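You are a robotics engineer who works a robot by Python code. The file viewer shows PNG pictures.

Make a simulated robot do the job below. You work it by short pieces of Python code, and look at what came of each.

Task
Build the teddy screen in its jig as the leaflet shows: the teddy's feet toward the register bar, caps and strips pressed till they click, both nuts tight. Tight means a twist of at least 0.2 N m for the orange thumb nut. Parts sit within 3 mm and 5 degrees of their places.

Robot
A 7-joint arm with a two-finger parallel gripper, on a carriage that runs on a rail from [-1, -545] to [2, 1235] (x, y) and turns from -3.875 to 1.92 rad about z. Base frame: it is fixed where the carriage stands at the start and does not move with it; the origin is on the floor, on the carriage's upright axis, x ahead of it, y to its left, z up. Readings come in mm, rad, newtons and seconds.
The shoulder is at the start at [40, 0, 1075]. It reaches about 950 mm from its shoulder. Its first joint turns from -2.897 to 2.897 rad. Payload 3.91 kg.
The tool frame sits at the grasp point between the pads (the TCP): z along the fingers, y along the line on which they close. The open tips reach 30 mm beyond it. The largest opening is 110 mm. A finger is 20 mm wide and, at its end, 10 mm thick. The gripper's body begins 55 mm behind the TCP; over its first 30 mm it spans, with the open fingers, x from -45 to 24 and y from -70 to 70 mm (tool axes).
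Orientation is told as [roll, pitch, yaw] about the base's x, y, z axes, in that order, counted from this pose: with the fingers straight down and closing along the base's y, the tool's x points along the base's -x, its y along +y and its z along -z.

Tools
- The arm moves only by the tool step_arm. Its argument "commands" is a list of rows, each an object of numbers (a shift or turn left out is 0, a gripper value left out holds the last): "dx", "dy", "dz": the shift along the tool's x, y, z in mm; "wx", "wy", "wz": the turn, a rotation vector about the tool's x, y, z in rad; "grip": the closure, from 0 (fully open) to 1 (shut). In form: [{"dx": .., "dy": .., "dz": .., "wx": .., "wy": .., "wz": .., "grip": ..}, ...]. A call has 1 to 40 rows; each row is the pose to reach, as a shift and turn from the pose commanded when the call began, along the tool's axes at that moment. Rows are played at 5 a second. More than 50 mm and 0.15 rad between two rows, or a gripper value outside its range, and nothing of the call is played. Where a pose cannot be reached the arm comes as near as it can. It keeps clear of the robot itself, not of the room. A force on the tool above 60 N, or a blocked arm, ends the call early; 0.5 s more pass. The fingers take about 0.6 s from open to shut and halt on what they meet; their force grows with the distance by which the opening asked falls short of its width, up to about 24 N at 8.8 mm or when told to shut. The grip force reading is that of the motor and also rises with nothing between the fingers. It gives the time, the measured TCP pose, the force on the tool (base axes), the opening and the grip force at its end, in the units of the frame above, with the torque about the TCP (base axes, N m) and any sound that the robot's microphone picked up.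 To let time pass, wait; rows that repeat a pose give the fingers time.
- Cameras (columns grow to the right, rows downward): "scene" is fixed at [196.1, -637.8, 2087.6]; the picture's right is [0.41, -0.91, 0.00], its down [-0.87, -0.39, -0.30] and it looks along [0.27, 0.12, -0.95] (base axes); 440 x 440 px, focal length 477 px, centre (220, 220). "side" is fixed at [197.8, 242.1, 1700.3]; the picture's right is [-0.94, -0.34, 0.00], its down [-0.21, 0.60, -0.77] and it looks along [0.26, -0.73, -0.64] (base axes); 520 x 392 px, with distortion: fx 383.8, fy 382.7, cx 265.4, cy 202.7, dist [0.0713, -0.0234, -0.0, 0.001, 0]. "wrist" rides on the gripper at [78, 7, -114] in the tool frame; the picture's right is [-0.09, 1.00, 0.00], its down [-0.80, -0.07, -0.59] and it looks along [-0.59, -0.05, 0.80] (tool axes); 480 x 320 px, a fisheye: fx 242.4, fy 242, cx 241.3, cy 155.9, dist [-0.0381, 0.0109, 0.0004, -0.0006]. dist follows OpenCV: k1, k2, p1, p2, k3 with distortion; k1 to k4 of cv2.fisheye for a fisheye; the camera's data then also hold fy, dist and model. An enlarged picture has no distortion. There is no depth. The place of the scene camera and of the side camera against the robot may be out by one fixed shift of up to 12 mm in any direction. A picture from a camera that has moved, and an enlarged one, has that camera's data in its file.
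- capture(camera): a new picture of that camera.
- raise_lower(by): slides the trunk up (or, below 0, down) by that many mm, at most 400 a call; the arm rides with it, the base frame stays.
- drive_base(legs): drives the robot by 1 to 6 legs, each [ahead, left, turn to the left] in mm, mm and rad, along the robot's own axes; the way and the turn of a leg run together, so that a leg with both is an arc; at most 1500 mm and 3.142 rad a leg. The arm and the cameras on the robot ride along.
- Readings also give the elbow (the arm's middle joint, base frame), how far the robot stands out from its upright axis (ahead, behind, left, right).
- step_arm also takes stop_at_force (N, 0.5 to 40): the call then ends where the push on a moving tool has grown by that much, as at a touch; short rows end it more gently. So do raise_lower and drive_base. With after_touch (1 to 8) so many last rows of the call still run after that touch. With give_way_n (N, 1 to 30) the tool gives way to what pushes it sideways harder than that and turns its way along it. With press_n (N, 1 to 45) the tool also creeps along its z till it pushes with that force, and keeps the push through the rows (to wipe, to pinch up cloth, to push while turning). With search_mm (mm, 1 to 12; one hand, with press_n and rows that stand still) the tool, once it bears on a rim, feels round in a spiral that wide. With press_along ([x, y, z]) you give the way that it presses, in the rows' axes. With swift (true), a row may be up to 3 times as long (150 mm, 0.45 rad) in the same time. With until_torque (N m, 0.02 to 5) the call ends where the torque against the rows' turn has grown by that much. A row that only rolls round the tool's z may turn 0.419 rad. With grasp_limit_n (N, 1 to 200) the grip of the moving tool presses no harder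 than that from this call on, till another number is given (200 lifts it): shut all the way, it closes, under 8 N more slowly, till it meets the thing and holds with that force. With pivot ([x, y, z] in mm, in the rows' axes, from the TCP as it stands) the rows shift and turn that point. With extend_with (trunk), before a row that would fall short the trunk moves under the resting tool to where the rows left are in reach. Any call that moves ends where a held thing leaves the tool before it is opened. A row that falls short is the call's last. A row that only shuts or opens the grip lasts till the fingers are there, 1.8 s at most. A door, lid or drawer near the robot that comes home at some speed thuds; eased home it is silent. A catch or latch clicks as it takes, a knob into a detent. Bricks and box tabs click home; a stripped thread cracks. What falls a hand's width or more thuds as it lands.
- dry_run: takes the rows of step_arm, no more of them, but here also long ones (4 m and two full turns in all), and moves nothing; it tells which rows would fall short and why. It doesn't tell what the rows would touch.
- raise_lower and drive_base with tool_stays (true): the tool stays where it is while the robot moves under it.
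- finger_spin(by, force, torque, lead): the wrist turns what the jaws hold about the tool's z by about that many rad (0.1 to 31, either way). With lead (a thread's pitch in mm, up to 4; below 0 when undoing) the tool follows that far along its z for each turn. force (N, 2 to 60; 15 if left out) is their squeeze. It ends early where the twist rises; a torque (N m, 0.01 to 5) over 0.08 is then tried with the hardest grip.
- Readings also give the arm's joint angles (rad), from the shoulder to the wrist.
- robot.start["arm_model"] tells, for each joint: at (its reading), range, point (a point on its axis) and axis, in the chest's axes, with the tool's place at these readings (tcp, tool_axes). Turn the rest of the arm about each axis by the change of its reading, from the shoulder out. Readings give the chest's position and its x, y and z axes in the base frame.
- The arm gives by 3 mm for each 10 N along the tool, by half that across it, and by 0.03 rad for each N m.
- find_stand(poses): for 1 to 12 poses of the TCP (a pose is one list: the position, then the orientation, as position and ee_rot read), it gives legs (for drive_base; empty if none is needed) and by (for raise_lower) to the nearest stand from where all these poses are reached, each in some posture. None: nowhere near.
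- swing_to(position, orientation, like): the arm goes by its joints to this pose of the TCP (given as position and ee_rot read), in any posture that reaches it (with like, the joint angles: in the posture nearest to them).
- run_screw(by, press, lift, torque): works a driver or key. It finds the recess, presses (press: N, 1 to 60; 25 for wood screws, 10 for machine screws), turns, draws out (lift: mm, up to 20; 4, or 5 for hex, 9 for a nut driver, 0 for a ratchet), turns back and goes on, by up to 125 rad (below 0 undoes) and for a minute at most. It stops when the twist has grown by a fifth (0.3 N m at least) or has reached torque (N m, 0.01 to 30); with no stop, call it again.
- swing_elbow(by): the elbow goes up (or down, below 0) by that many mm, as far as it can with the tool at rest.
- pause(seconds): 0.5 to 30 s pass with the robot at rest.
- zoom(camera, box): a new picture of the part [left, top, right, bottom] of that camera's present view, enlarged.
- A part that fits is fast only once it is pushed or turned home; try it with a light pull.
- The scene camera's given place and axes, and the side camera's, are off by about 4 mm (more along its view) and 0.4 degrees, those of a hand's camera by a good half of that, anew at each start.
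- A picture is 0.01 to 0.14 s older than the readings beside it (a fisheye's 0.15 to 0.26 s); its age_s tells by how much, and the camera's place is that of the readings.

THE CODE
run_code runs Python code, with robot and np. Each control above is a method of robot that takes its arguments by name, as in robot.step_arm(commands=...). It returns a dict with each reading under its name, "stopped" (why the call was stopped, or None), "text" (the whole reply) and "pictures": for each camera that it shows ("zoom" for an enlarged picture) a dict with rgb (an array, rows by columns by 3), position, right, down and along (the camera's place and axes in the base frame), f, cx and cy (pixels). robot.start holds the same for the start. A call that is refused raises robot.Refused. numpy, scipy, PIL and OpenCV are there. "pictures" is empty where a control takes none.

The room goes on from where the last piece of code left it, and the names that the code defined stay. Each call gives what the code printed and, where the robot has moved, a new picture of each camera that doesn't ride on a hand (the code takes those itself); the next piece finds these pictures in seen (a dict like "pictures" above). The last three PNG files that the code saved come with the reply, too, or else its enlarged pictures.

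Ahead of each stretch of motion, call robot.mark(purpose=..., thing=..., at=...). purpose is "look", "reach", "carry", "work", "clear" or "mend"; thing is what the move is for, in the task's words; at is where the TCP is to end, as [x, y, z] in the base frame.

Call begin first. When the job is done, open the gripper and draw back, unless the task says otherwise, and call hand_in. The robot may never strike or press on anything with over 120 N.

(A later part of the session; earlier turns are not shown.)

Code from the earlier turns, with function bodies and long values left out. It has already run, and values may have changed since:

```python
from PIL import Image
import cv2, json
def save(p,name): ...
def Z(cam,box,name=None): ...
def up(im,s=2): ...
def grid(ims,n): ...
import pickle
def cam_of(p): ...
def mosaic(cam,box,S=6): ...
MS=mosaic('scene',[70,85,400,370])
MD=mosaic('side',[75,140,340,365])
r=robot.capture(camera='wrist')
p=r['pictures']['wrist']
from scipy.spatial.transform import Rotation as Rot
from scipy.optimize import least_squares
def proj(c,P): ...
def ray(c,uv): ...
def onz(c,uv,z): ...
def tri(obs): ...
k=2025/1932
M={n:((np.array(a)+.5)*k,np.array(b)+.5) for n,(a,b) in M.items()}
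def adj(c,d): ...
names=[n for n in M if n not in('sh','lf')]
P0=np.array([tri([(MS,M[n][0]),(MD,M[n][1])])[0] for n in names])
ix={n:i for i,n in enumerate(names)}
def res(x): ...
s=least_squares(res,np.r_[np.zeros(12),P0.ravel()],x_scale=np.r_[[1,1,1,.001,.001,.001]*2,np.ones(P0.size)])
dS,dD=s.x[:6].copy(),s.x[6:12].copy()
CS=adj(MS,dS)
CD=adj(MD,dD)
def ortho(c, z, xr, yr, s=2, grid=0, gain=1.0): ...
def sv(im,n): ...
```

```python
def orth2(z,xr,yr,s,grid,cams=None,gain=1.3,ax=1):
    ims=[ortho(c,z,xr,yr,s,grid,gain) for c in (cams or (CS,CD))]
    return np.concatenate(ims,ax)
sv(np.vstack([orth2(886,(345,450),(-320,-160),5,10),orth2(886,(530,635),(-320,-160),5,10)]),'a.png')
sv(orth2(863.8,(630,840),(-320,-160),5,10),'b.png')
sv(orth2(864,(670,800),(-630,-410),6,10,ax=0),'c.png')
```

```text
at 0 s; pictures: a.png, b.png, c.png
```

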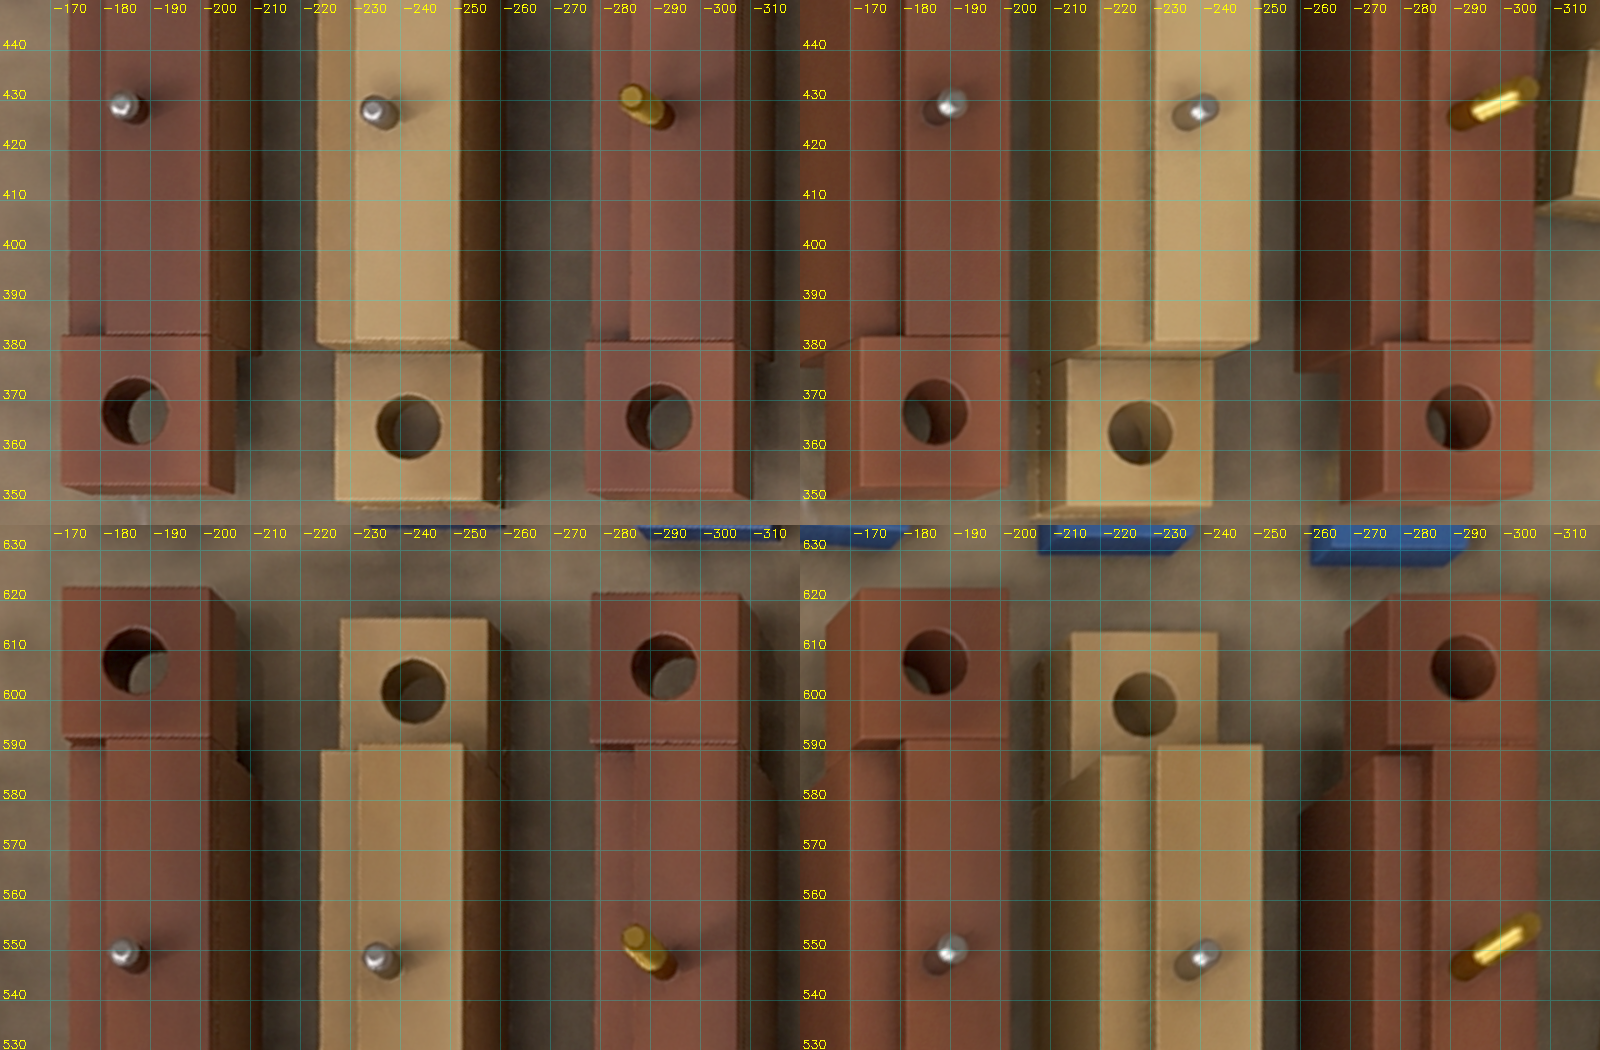

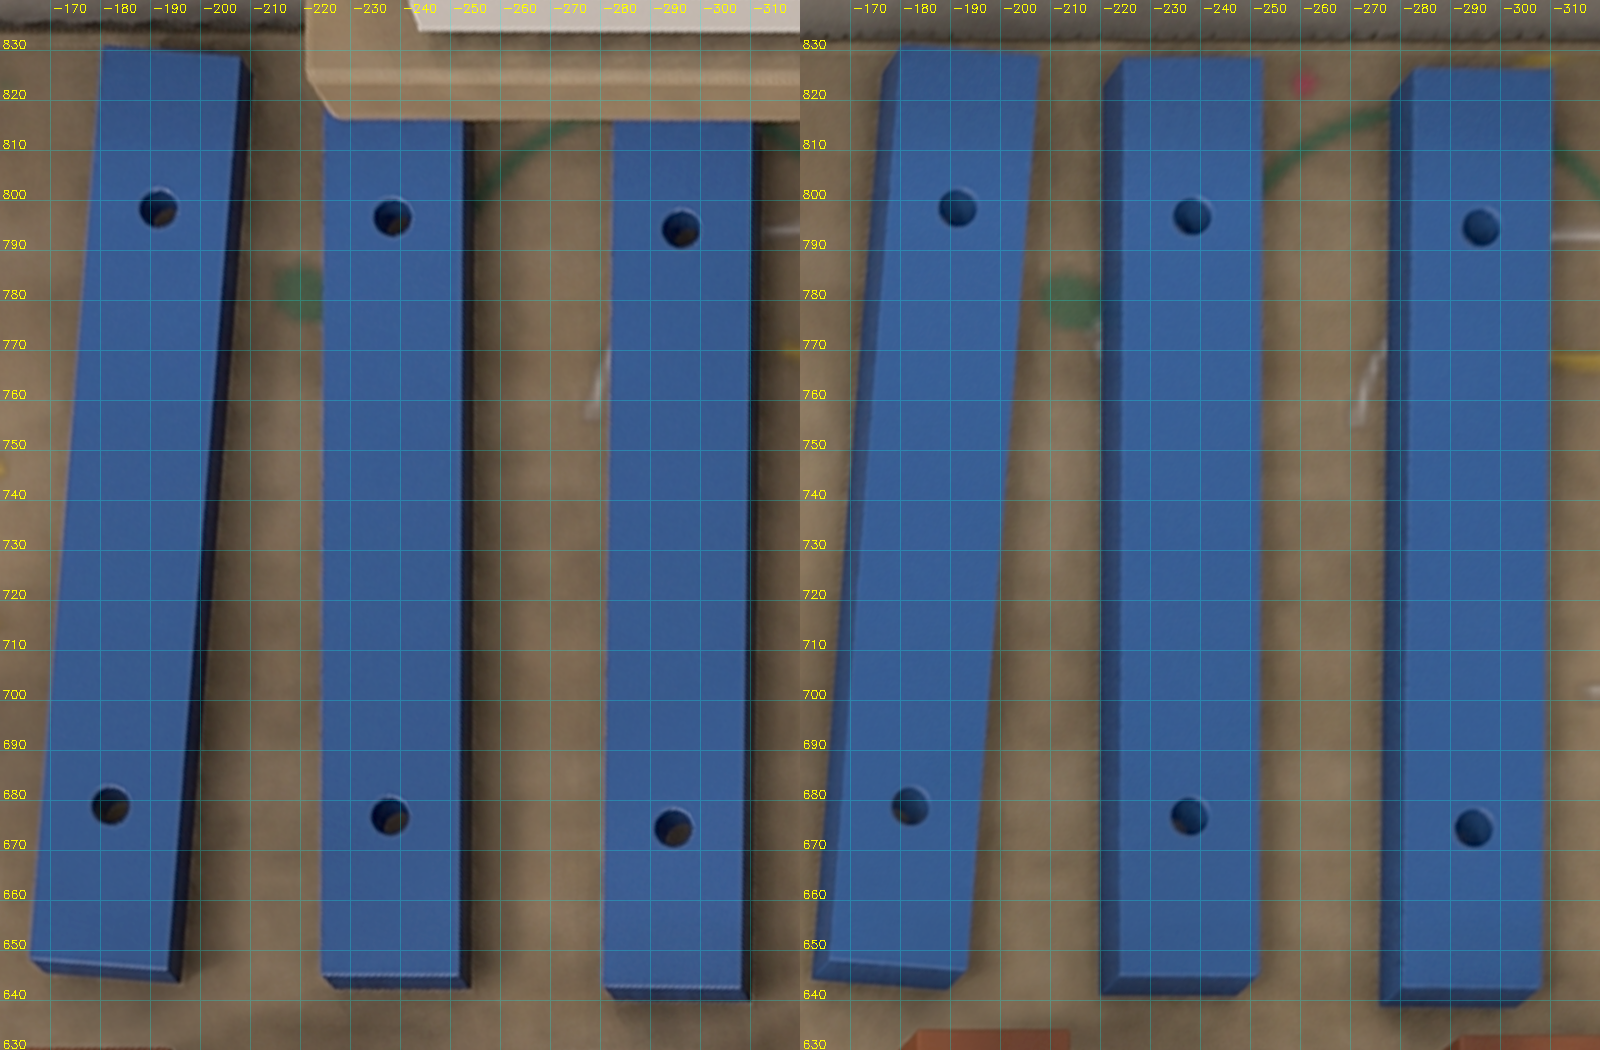

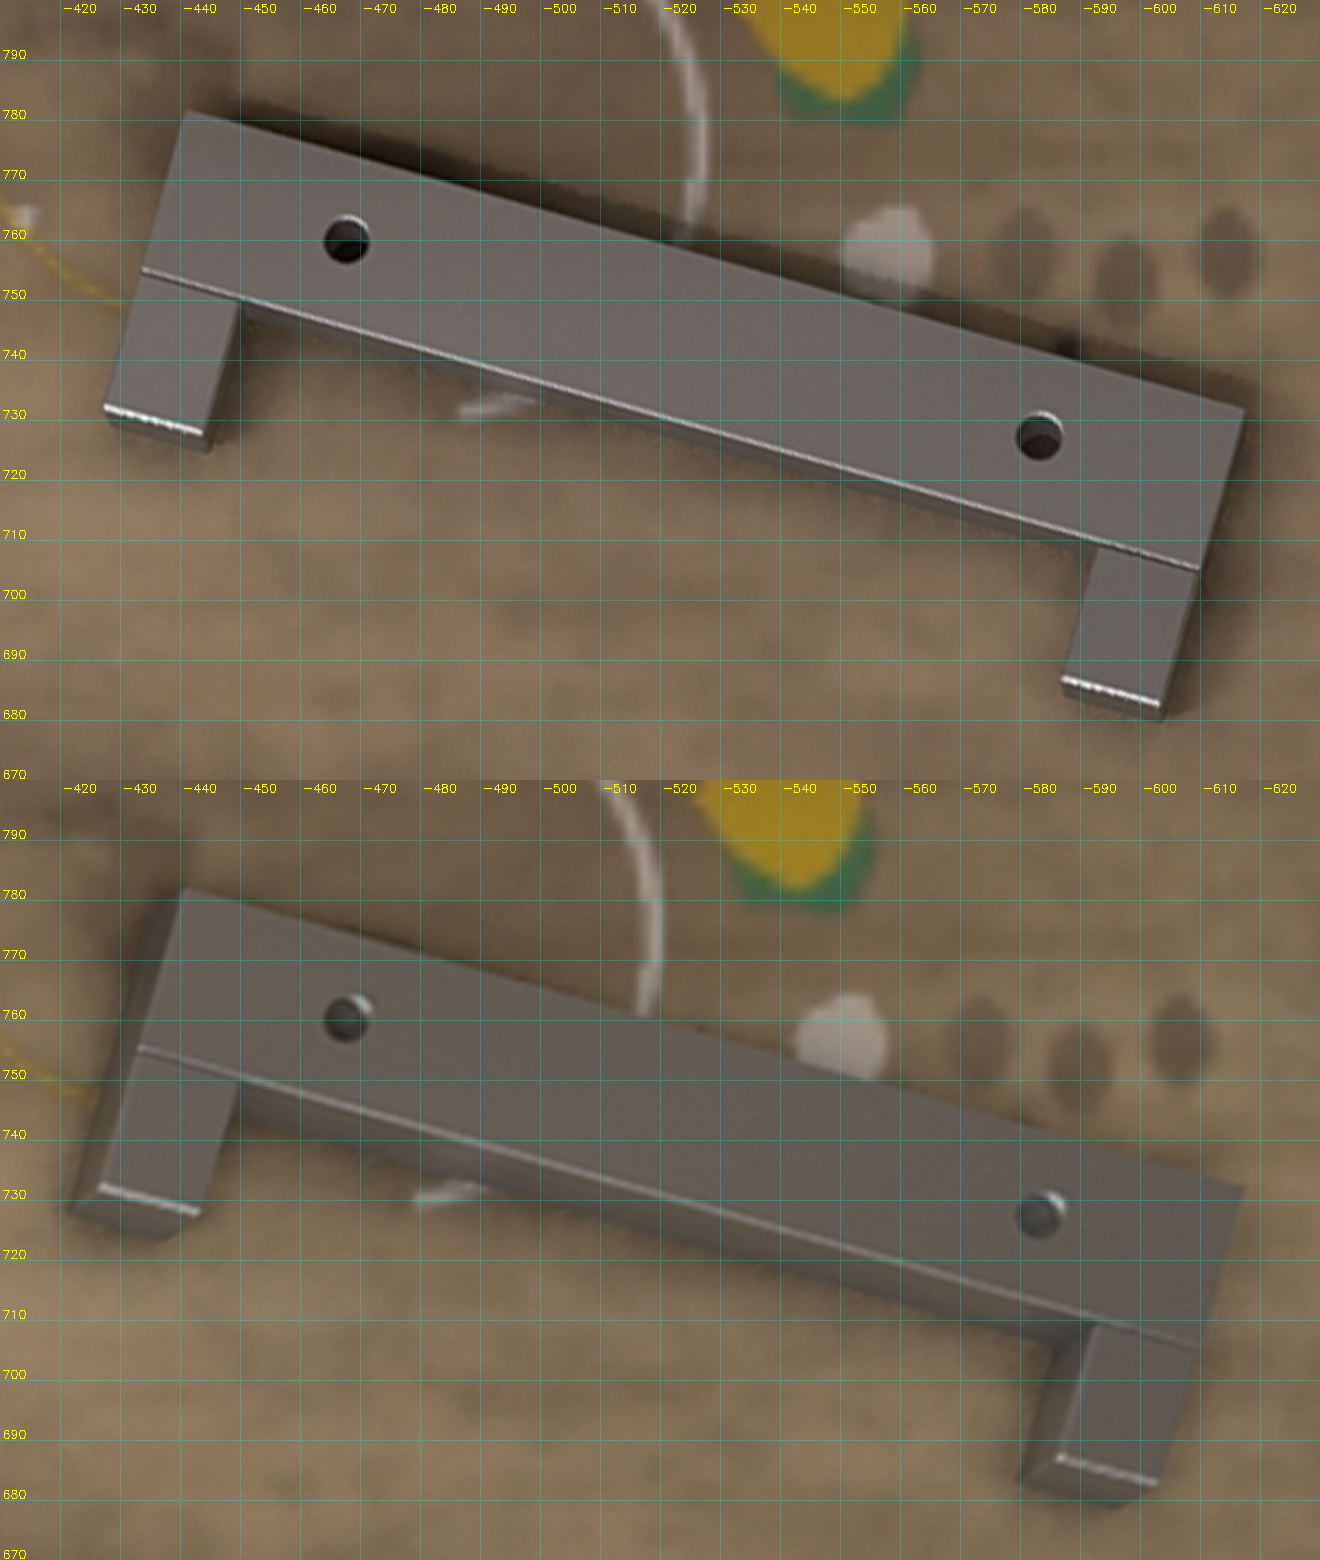

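```python
def crop(c,P,hw,s):
    uv=proj(c,P); Mx=np.array([[s,0,-(uv[0]-0.5)*s+hw*s-0.5],[0,s,-(uv[1]-0.5)*s+hw*s-0.5]])
    im=cv2.warpAffine(c['rgb'],Mx,(int(2*hw*s),int(2*hw*s)),flags=cv2.INTER_CUBIC)
    d=dict(c); d.update(rgb=im,f=c['f']*s,fy=c['fy']*s,cx=(c['cx']-uv[0])*s+hw*s,cy=(c['cy']-uv[1])*s+hw*s); return d
def gam(im,g=1.4): return (255*(im/255.)**(1/g)).astype(np.uint8)
a=[orth2(876,xr,yr,5,10,gain=1.8) for xr,yr in [((585,665),(-465,-385)),((585,665),(-705,-625)),((335,415),(-465,-385)),((335,415),(-705,-625))]]
sv(grid(a,2),'a.png')
a=[orth2(880,xr,yr,8,5,gain=1.3) for xr,yr in [((530,580),(-745,-695)),((530,580),(-945,-895)),((330,380),(-745,-695)),((330,380),(-945,-895))]]
sv(grid(a,2),'b.png')
pts=[(673,-864,865),(830,-511,865),(768,-655,865),(691,-651,875),(658,-661,875)]
sv(np.vstack([np.hstack([gam(crop(c,P,45,4)['rgb']) for P in pts]) for c in (CS,CD)]),'c.png')
```

```text
at 0 s; pictures: a.png, b.png, c.png
```

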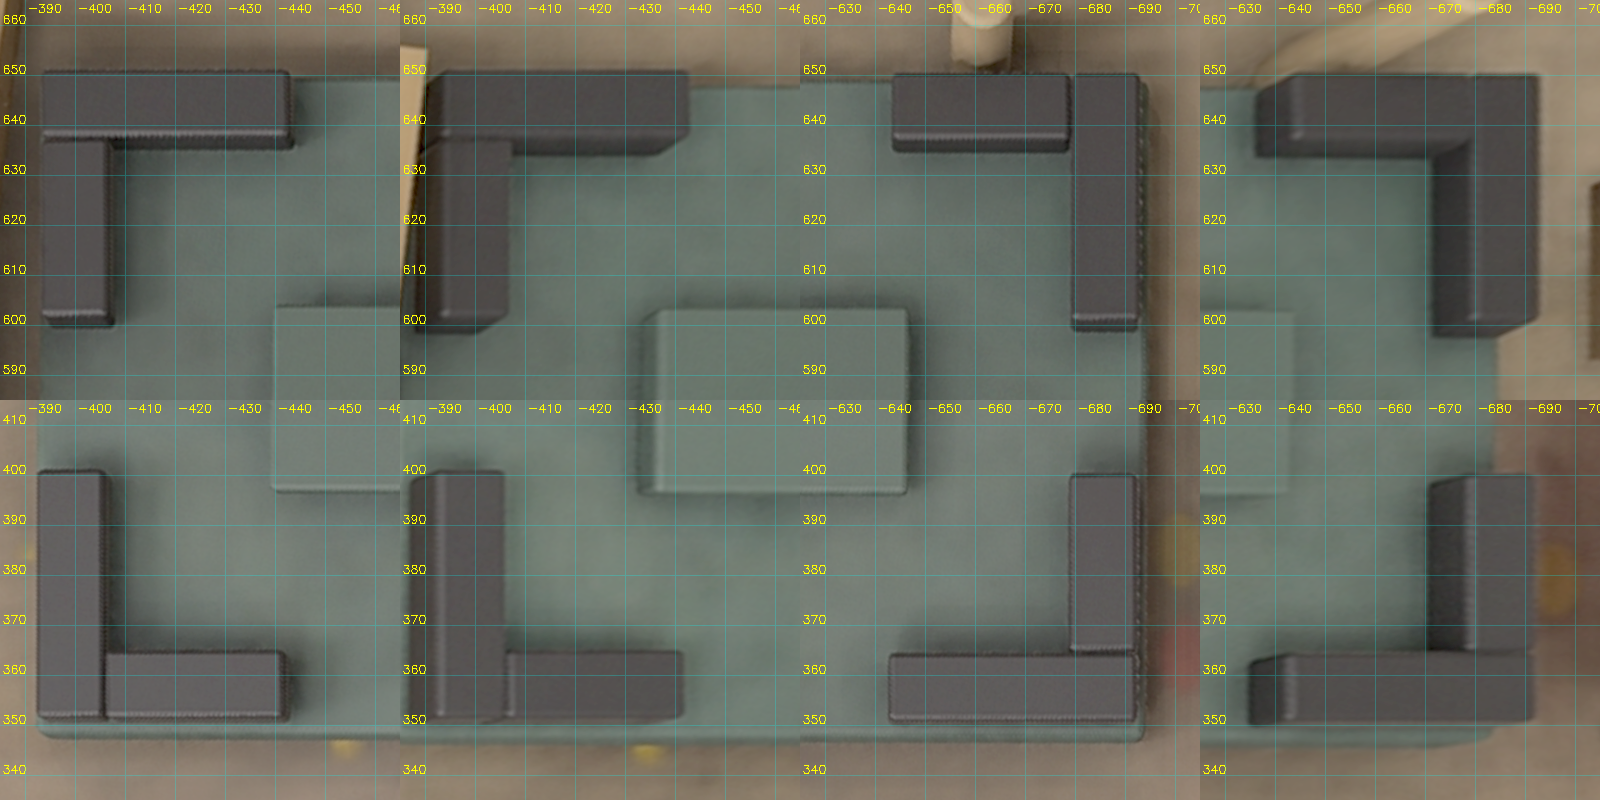

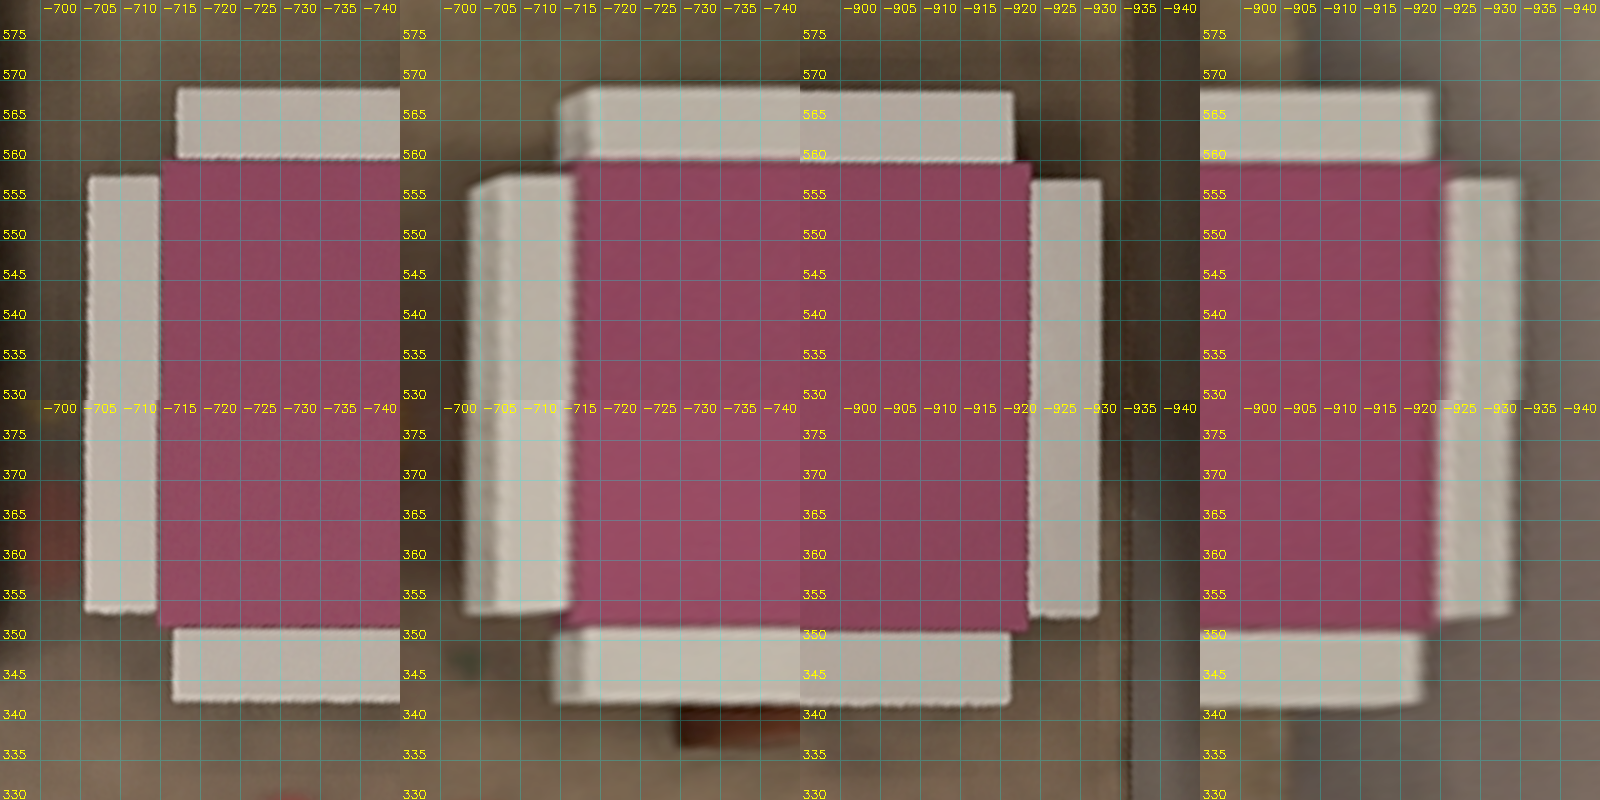

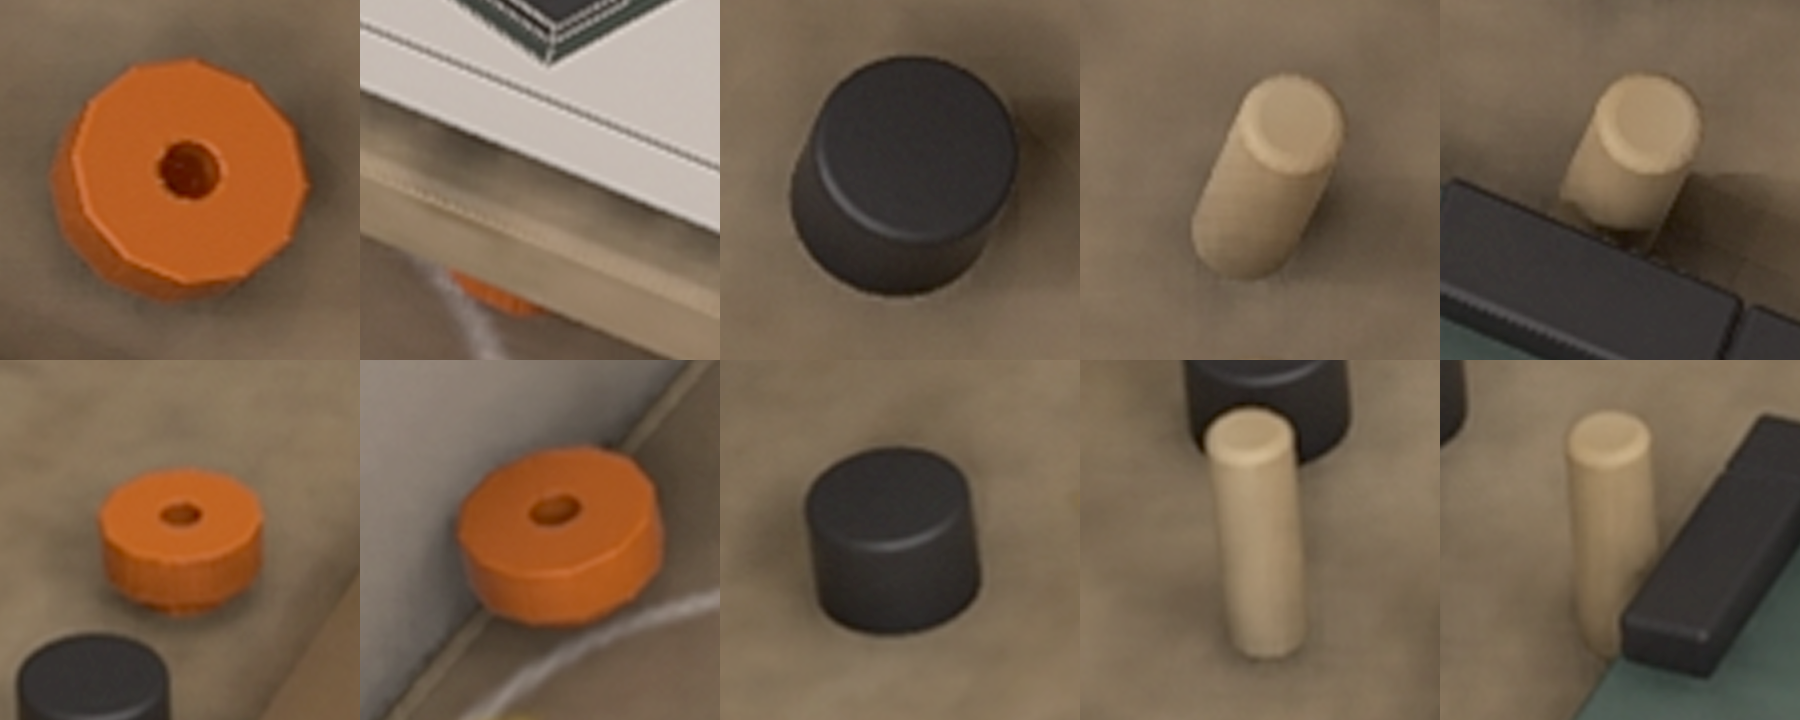

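```python
def ZC(cam,box):
    c=cam_of(Z(cam,[float(b) for b in box]))
    return adj(c,dS) if cam=='scene' else adj(c,dD) if cam=='side' else c
g1=ZC('side',[370,110,520,290]); sv(up(gam(g1['rgb']),2.5),'a.png')
g2=ZC('scene',[0,290,150,440]); sv(up(gam(g2['rgb']),2.2),'b.png')
w1=ZC('wrist',[80,70,240,200]); w2=ZC('wrist',[280,70,440,200]); sv(up(gam(np.hstack([w1['rgb'],w2['rgb']])),2),'c.png')
print({k:v for k,v in w1.items() if k!='rgb'}); print({k:v for k,v in w2.items() if k!='rgb'})
print(proj(g1,[53.3,-425.3,1126.7])*2.5)
for n,uv,uv2 in [('shelf',M['sh'][0],M['sh'][1]),('leaf',M['lf'][0],M['lf'][1])]: print(n,tri([(CS,uv),(CD,uv2)]))
print(onz(CS,np.array([1722,561])*k,1136), onz(CD,(417,390),1118), onz(CD,(88,288),1136))
```

```text
{'pos': array([ -24.8, -419.2, 1240.6]), 'R': array([[ 0.09,  1.  ,  0.  ],
       [ 0.8 , -0.07,  0.59],
       [ 0.59, -0.05, -0.8 ]]), 'f': 566.5, 'fy': 566.5, 'cx': 483.0, 'cy': 305.6, 'dist': None, 'model': None}
{'pos': array([ -24.8, -419.2, 1240.6]), 'R': array([[ 0.09,  1.  ,  0.  ],
       [ 0.8 , -0.07,  0.59],
       [ 0.59, -0.05, -0.8 ]]), 'f': 464.9, 'fy': 464.9, 'cx': -75.2, 'cy': 301.5, 'dist': None, 'model': None}
[762.48 686.33]
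shelf (array([ 684.59, -314.96, 1134.88]), array([0.56, 0.56]))
leaf (array([ 691.62, -333.2 , 1139.84]), array([0.06, 0.06]))
[ 687.79 -774.12 1136.  ] [ 690.28 -318.43 1118.  ] [ 834.5  -311.62 1136.  ]
at 0 s; pictures: a.png, b.png, c.png
```

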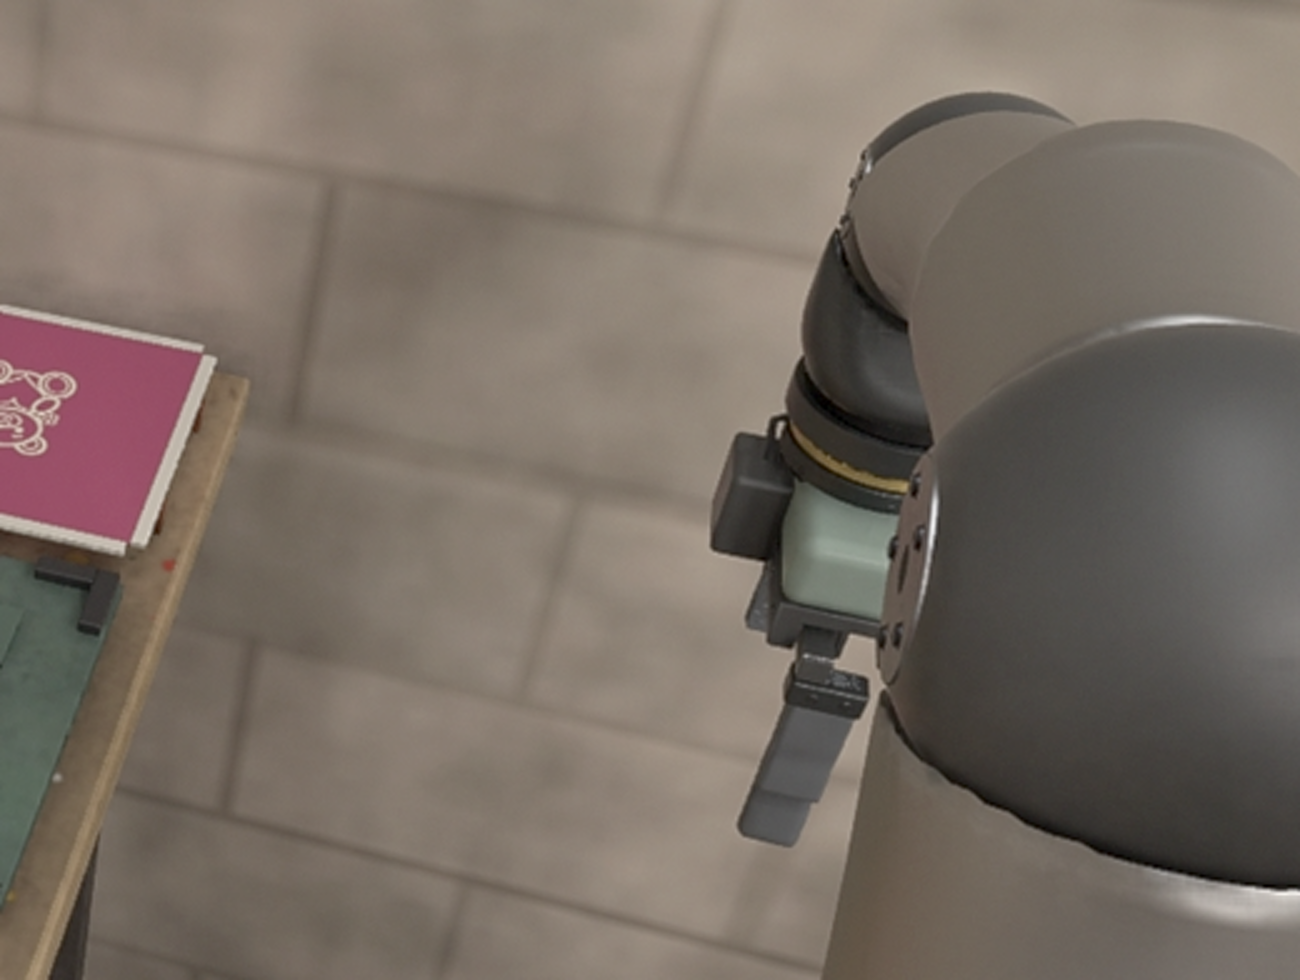

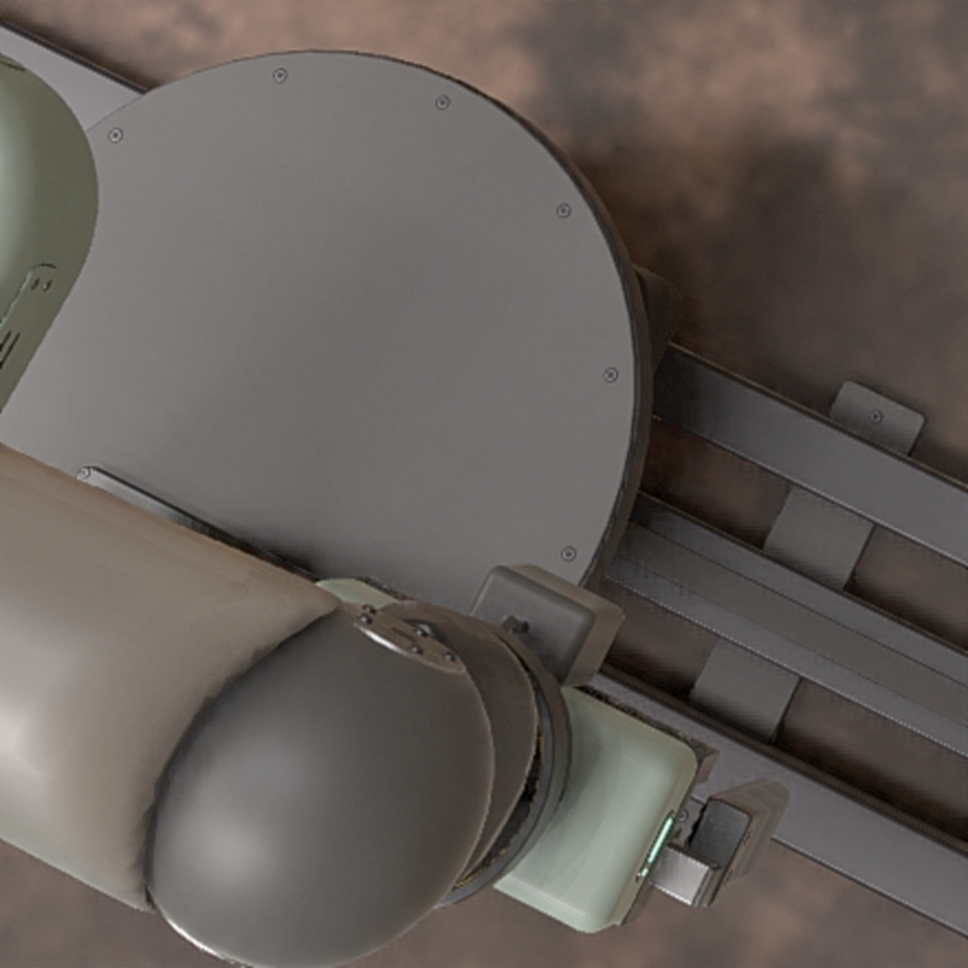

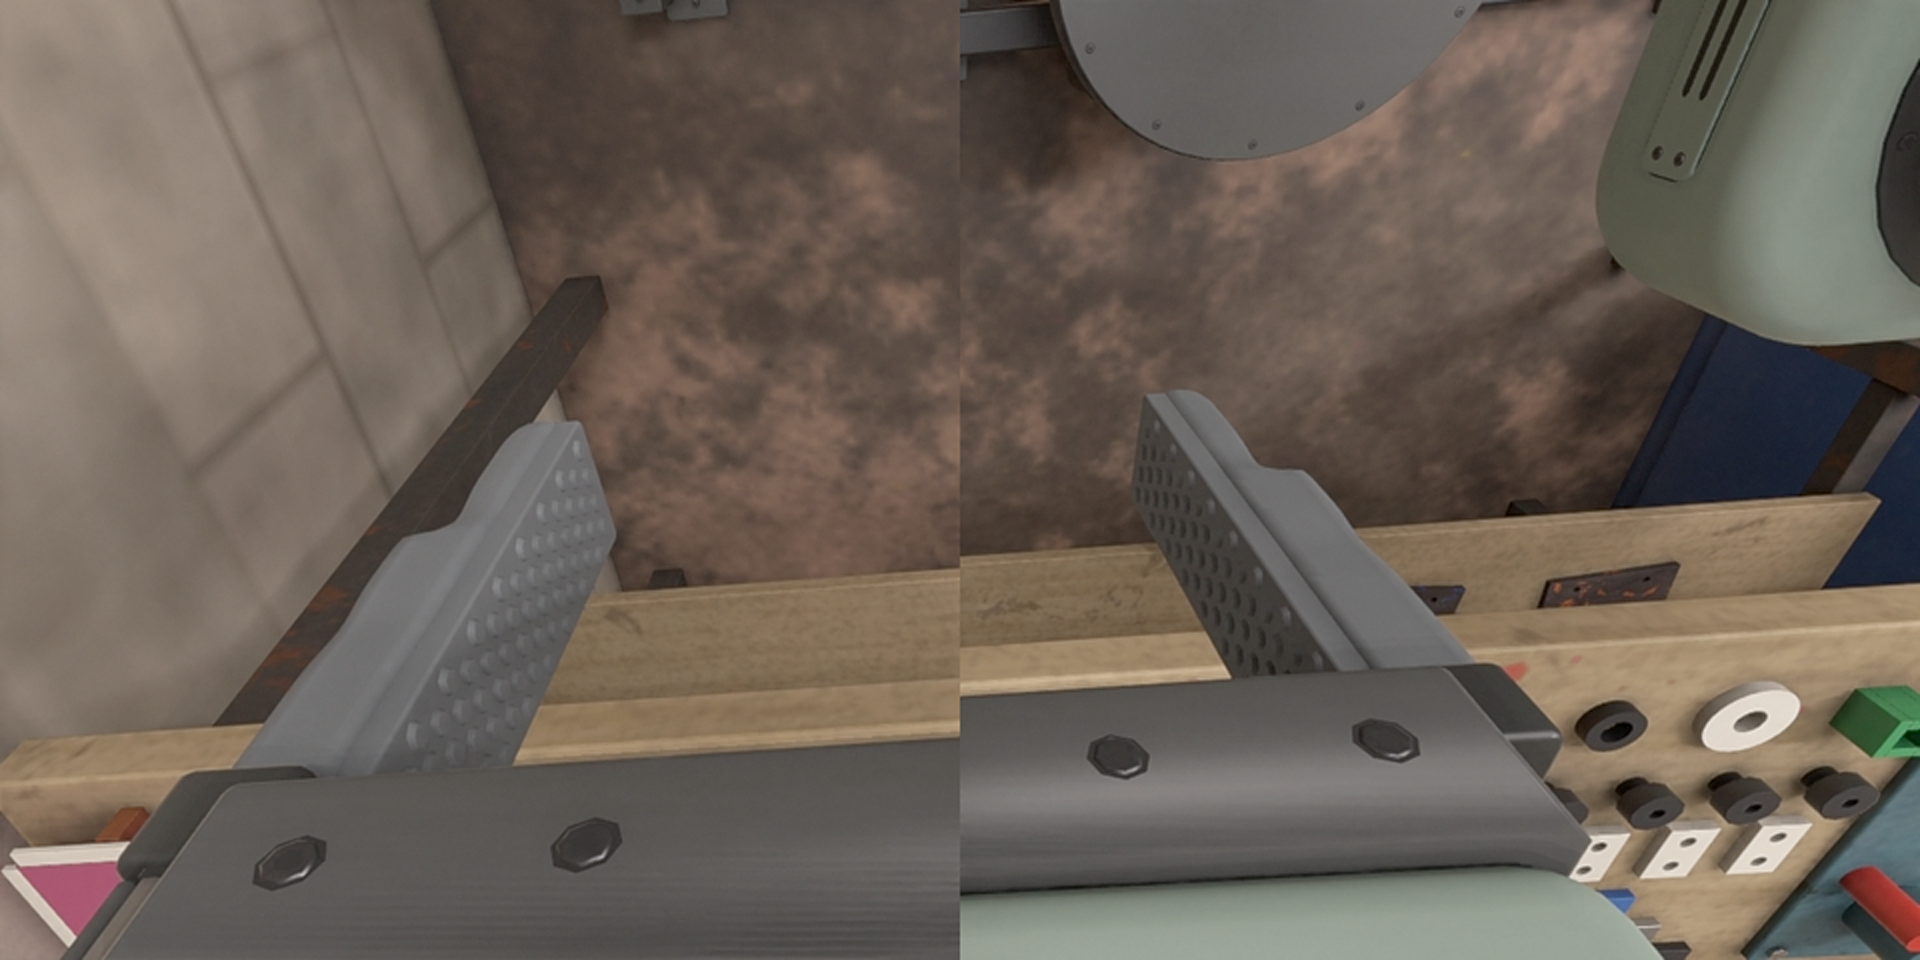

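```python
from scipy.spatial.transform import Slerp
from scipy.ndimage import map_coordinates, gaussian_filter1d, gaussian_filter
R0=np.diag([-1.,1,-1])
def Rz(d): return Rot.from_euler('z',d,degrees=True).as_matrix()
def Ry(d): return Rot.from_euler('y',d,degrees=True).as_matrix()
def Rx(d): return Rot.from_euler('x',d,degrees=True).as_matrix()
def RT(yaw=0,tilt=0,roll=0):   # tilt>0: fingers point forward (along heading yaw)
    return Rz(yaw)@Ry(-tilt)@R0@Rz(roll)
def Rof(e): return Rot.from_euler('xyz',e).as_matrix()@R0
def eof(R): return Rot.from_matrix(R@R0.T).as_euler('xyz')
def rv(R): return Rot.from_matrix(R).as_rotvec()
def Rv(v): return Rot.from_rotvec(v).as_matrix()
class St: pass
S=St(); S.r=robot.start; S.p=np.array(robot.start['position']); S.R=Rof(robot.start['ee_rot']); S.cp=S.p.copy(); S.cR=R0.copy(); S.g=0.
LOG=[]
def upd(r,show=True):
    S.r=r; S.p=np.array(r['position'],float); S.R=Rof(r['ee_rot'])
    LOG.append((r['time_s'],S.p.copy(),S.R.copy(),S.cp.copy(),S.cR.copy()))
    if show:
        t=[l for l in r['text'].split('\n') if not l.startswith(('chest axes','stands out','trunk travel','chest pos'))]
        print(' | '.join(t)); print('   meas-cmd',S.p-S.cp,np.degrees(rv(S.R@S.cR.T)))
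def G(w): return float(np.clip(1-w/110.,0,1))
def torows(poses):
    rows=[]
    for p,R,g in poses:
        d=S.cR.T@(np.array(p)-S.cp); w=rv(S.cR.T@R)
        row=dict(dx=float(d[0]),dy=float(d[1]),dz=float(d[2]),wx=float(w[0]),wy=float(w[1]),wz=float(w[2]))
        if g is not None: row['grip']=float(g)
        rows.append(row)
    return rows
def path(wps,v=40,w=0.135,start=None,rnd=25,acc=14,vend=None):
    """wps: list of (p,R,grip|None); rounded corners, eased ends"""
    p0,Rr,g0=start or (S.cp,S.cR,S.g)
    P=[np.array(p0,float)];Rs=[Rr];gs=[g0]
    for p,R,g in wps: P.append(np.array(p,float));Rs.append(Rs[-1] if R is None else R);gs.append(gs[-1] if g is None else g)
    Q=[np.r_[P[0],Rot.from_matrix(Rs[0]).as_quat(),gs[0]]]
    for i in range(len(P)-1):
        dr=rv(Rs[i].T@Rs[i+1]); L=max(np.linalg.norm(P[i+1]-P[i]),np.linalg.norm(dr)*v/w,0.5); n=int(np.ceil(L*2))
        ts=np.arange(1,n+1)/n
        qs=(Rot.from_matrix(Rs[i])*Rot.from_rotvec(ts[:,None]*dr)).as_quat()
        for t,q in zip(ts,qs):
            if q@Q[-1][3:7]<0: q=-q
            Q.append(np.r_[P[i]+(P[i+1]-P[i])*t,q,gs[i]+(gs[i+1]-gs[i])*t])
    Q=np.array(Q); N=len(Q)
    if len(P)>2 and rnd>0:
        m=min(int(rnd*2),N-1); E=np.vstack([2*Q[0]-Q[m:0:-1],Q,2*Q[-1]-Q[-2:-m-2:-1] if m<N-1 else 2*Q[-1]-Q[-2::-1]])
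        ker=np.hanning(2*m+1); ker/=ker.sum()
        Q=np.stack([np.convolve(E[:,j],ker,'valid') for j in range(8)],1)
    L=(N-1)/2.
    ae=vend or acc
    for n in range(1,200):
        st=np.minimum(np.minimum(acc*(np.arange(n)+.7),ae*(np.arange(n)[::-1]+.5)),v)
        if st.sum()>=L: break
    s=np.cumsum(st)/st.sum()*(N-1)
    out=[]
    for x in s:
        q=np.array([np.interp(x,np.arange(N),Q[:,j]) for j in range(8)])
        out.append((q[:3],Rot.from_quat(q[3:7]).as_matrix(),float(np.clip(q[7],0,1))))
    out[-1]=(P[-1],Rs[-1],gs[-1])
    return out
def play(poses,show=True,**kw):
    r=None
    for i in range(0,len(poses),40):
        ch=poses[i:i+40]; off=S.p-S.cp; offR=S.R@S.cR.T
        r=robot.step_arm(commands=torows(ch),**kw)
        if ch[-1][2] is not None: S.g=ch[-1][2]
        if r['stopped'] or any(k in kw for k in('press_n','give_way_n')):
            S.cp=np.array(r['position'],float); S.cR=Rof(r['ee_rot']); upd(r,show); 
            if r['stopped']: print('STOPPED:',r['stopped']); break
        else:
            S.cp=np.array(ch[-1][0],float); S.cR=ch[-1][1]; upd(r,show)
    return r
def dry(poses):
    n=len(poses); idx=sorted(set(np.linspace(0,n-1,min(n,40)).round().astype(int)))
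    r=robot.dry_run(commands=torows([poses[i] for i in idx])); print('dry:',r['text']); return r
def mark(p,t,at): robot.mark(purpose=p,thing=t,at=[float(a) for a in at])
# arm model
AM=robot.start['arm_model']; Aat=np.array(AM['at']);Apt=np.array(AM['point']);Aax=np.array(AM['axis']);Aax/=np.linalg.norm(Aax,axis=1)[:,None];Arg=np.array(AM['range'])
def fk(q,chest=(0,0,1075)):
    R=np.eye(3);t=np.zeros(3);pts=[];axs=[]
    for i in range(7):
        pts.append(R@Apt[i]+t+chest); axs.append(R@Aax[i])
        Ri=Rv(Aax[i]*(q[i]-Aat[i])); t=t+R@(Apt[i]-Ri@Apt[i]); R=R@Ri
    return R@np.array(AM['tcp'])+t+chest, R@R0, np.array(pts), np.array(axs)
def ik(p,R,q,chest,it=30):
    q=np.array(q,float)
    for _ in range(it):
        pc,Rc,pts,axs=fk(q,chest); e=np.r_[(p-pc)/300,rv(R@Rc.T)]
        if np.linalg.norm(e)<1e-4: break
        J=np.vstack([np.cross(axs,pc-pts).T/300,axs.T])
        dq=J.T@np.linalg.solve(J@J.T+1e-4*np.eye(6),e); dq*=min(1,0.3/np.abs(dq).max())
        q=np.clip(q+dq,Arg[:,0],Arg[:,1])
    return q,np.linalg.norm(e)
print(np.linalg.norm(Apt[3]-Apt[1]),np.linalg.norm(Apt[5]-Apt[3]))
pp=path([((540,-352,990),RT(-6.9),G(50))]); print(len(pp)); dry(pp)
q=Aat
for p,R,g in pp: q,e=ik(p,R,q,(0,0,1075))
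print(q,e,fk(q)[2])
```

```text
381.90281486262967 362.0127069593
16
dry: every row is in reach
[ 0.4   0.74 -0.35  1.36  0.26  1.08 -0.66] 1.024076417407857e-07 [[  40.      0.    915.  ]
 [  40.      0.   1075.  ]
 [ 111.    -30.02 1159.01]
 [ 295.82 -121.93 1331.  ]
 [ 386.98 -198.98 1309.42]
 [ 540.07 -351.93 1195.  ]
 [ 540.   -352.   1125.  ]]
at 0 s; pictures: scene, side
```

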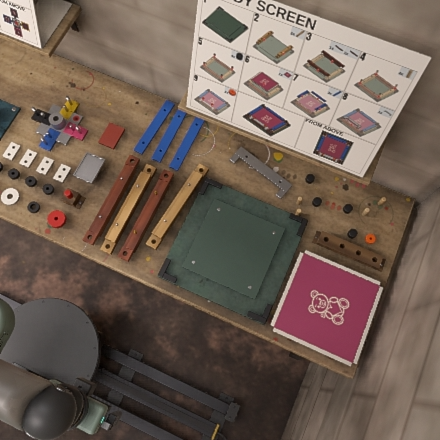

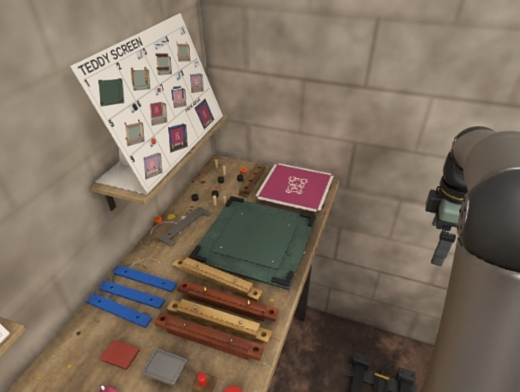

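```python
mark('reach','light bar',(546,-356,897))
play(path([((544,-355,985),RT(-6.9),G(48))]))
def WC():
    return cam_of(robot.capture(camera='wrist')['pictures']['wrist'])
w=WC(); sv(up(gam(w['rgb'],1.2),2.5),'a.png')
print(w['pos'],S.R.T@(w['pos']-S.p), w['R']@S.R)
```

```text
time_s: 3.8 | position: [545.1, -354.0, 985.6] | ee_rot: [0.002, -0.001, -0.12] | ft_force: [-0.2, 0.7, -0.6] | torque: [0.0, 0.05, -0.01] | gripper_width: 48.2 | finger_force: 0.1 | joint angles: [0.415, 0.759, -0.325, 1.339, 0.253, 1.086, -0.654] | elbow: [299.2, -126.7, 1326.3] | joints allow a turn about the tool's z of: [4.014, -2.967] | robot x, y, heading: [0.8, -0.2, -0.004]
   meas-cmd [1.1 1.  0.6] [ 0.11 -0.07  0.02]
[ 468.3 -338.7 1099.8] [  77.97    6.22 -114.27] [[-0.09  1.   -0.  ]
 [-0.8  -0.07 -0.59]
 [-0.59 -0.05  0.81]]
at 4 s; pictures: scene, side, a.png
```

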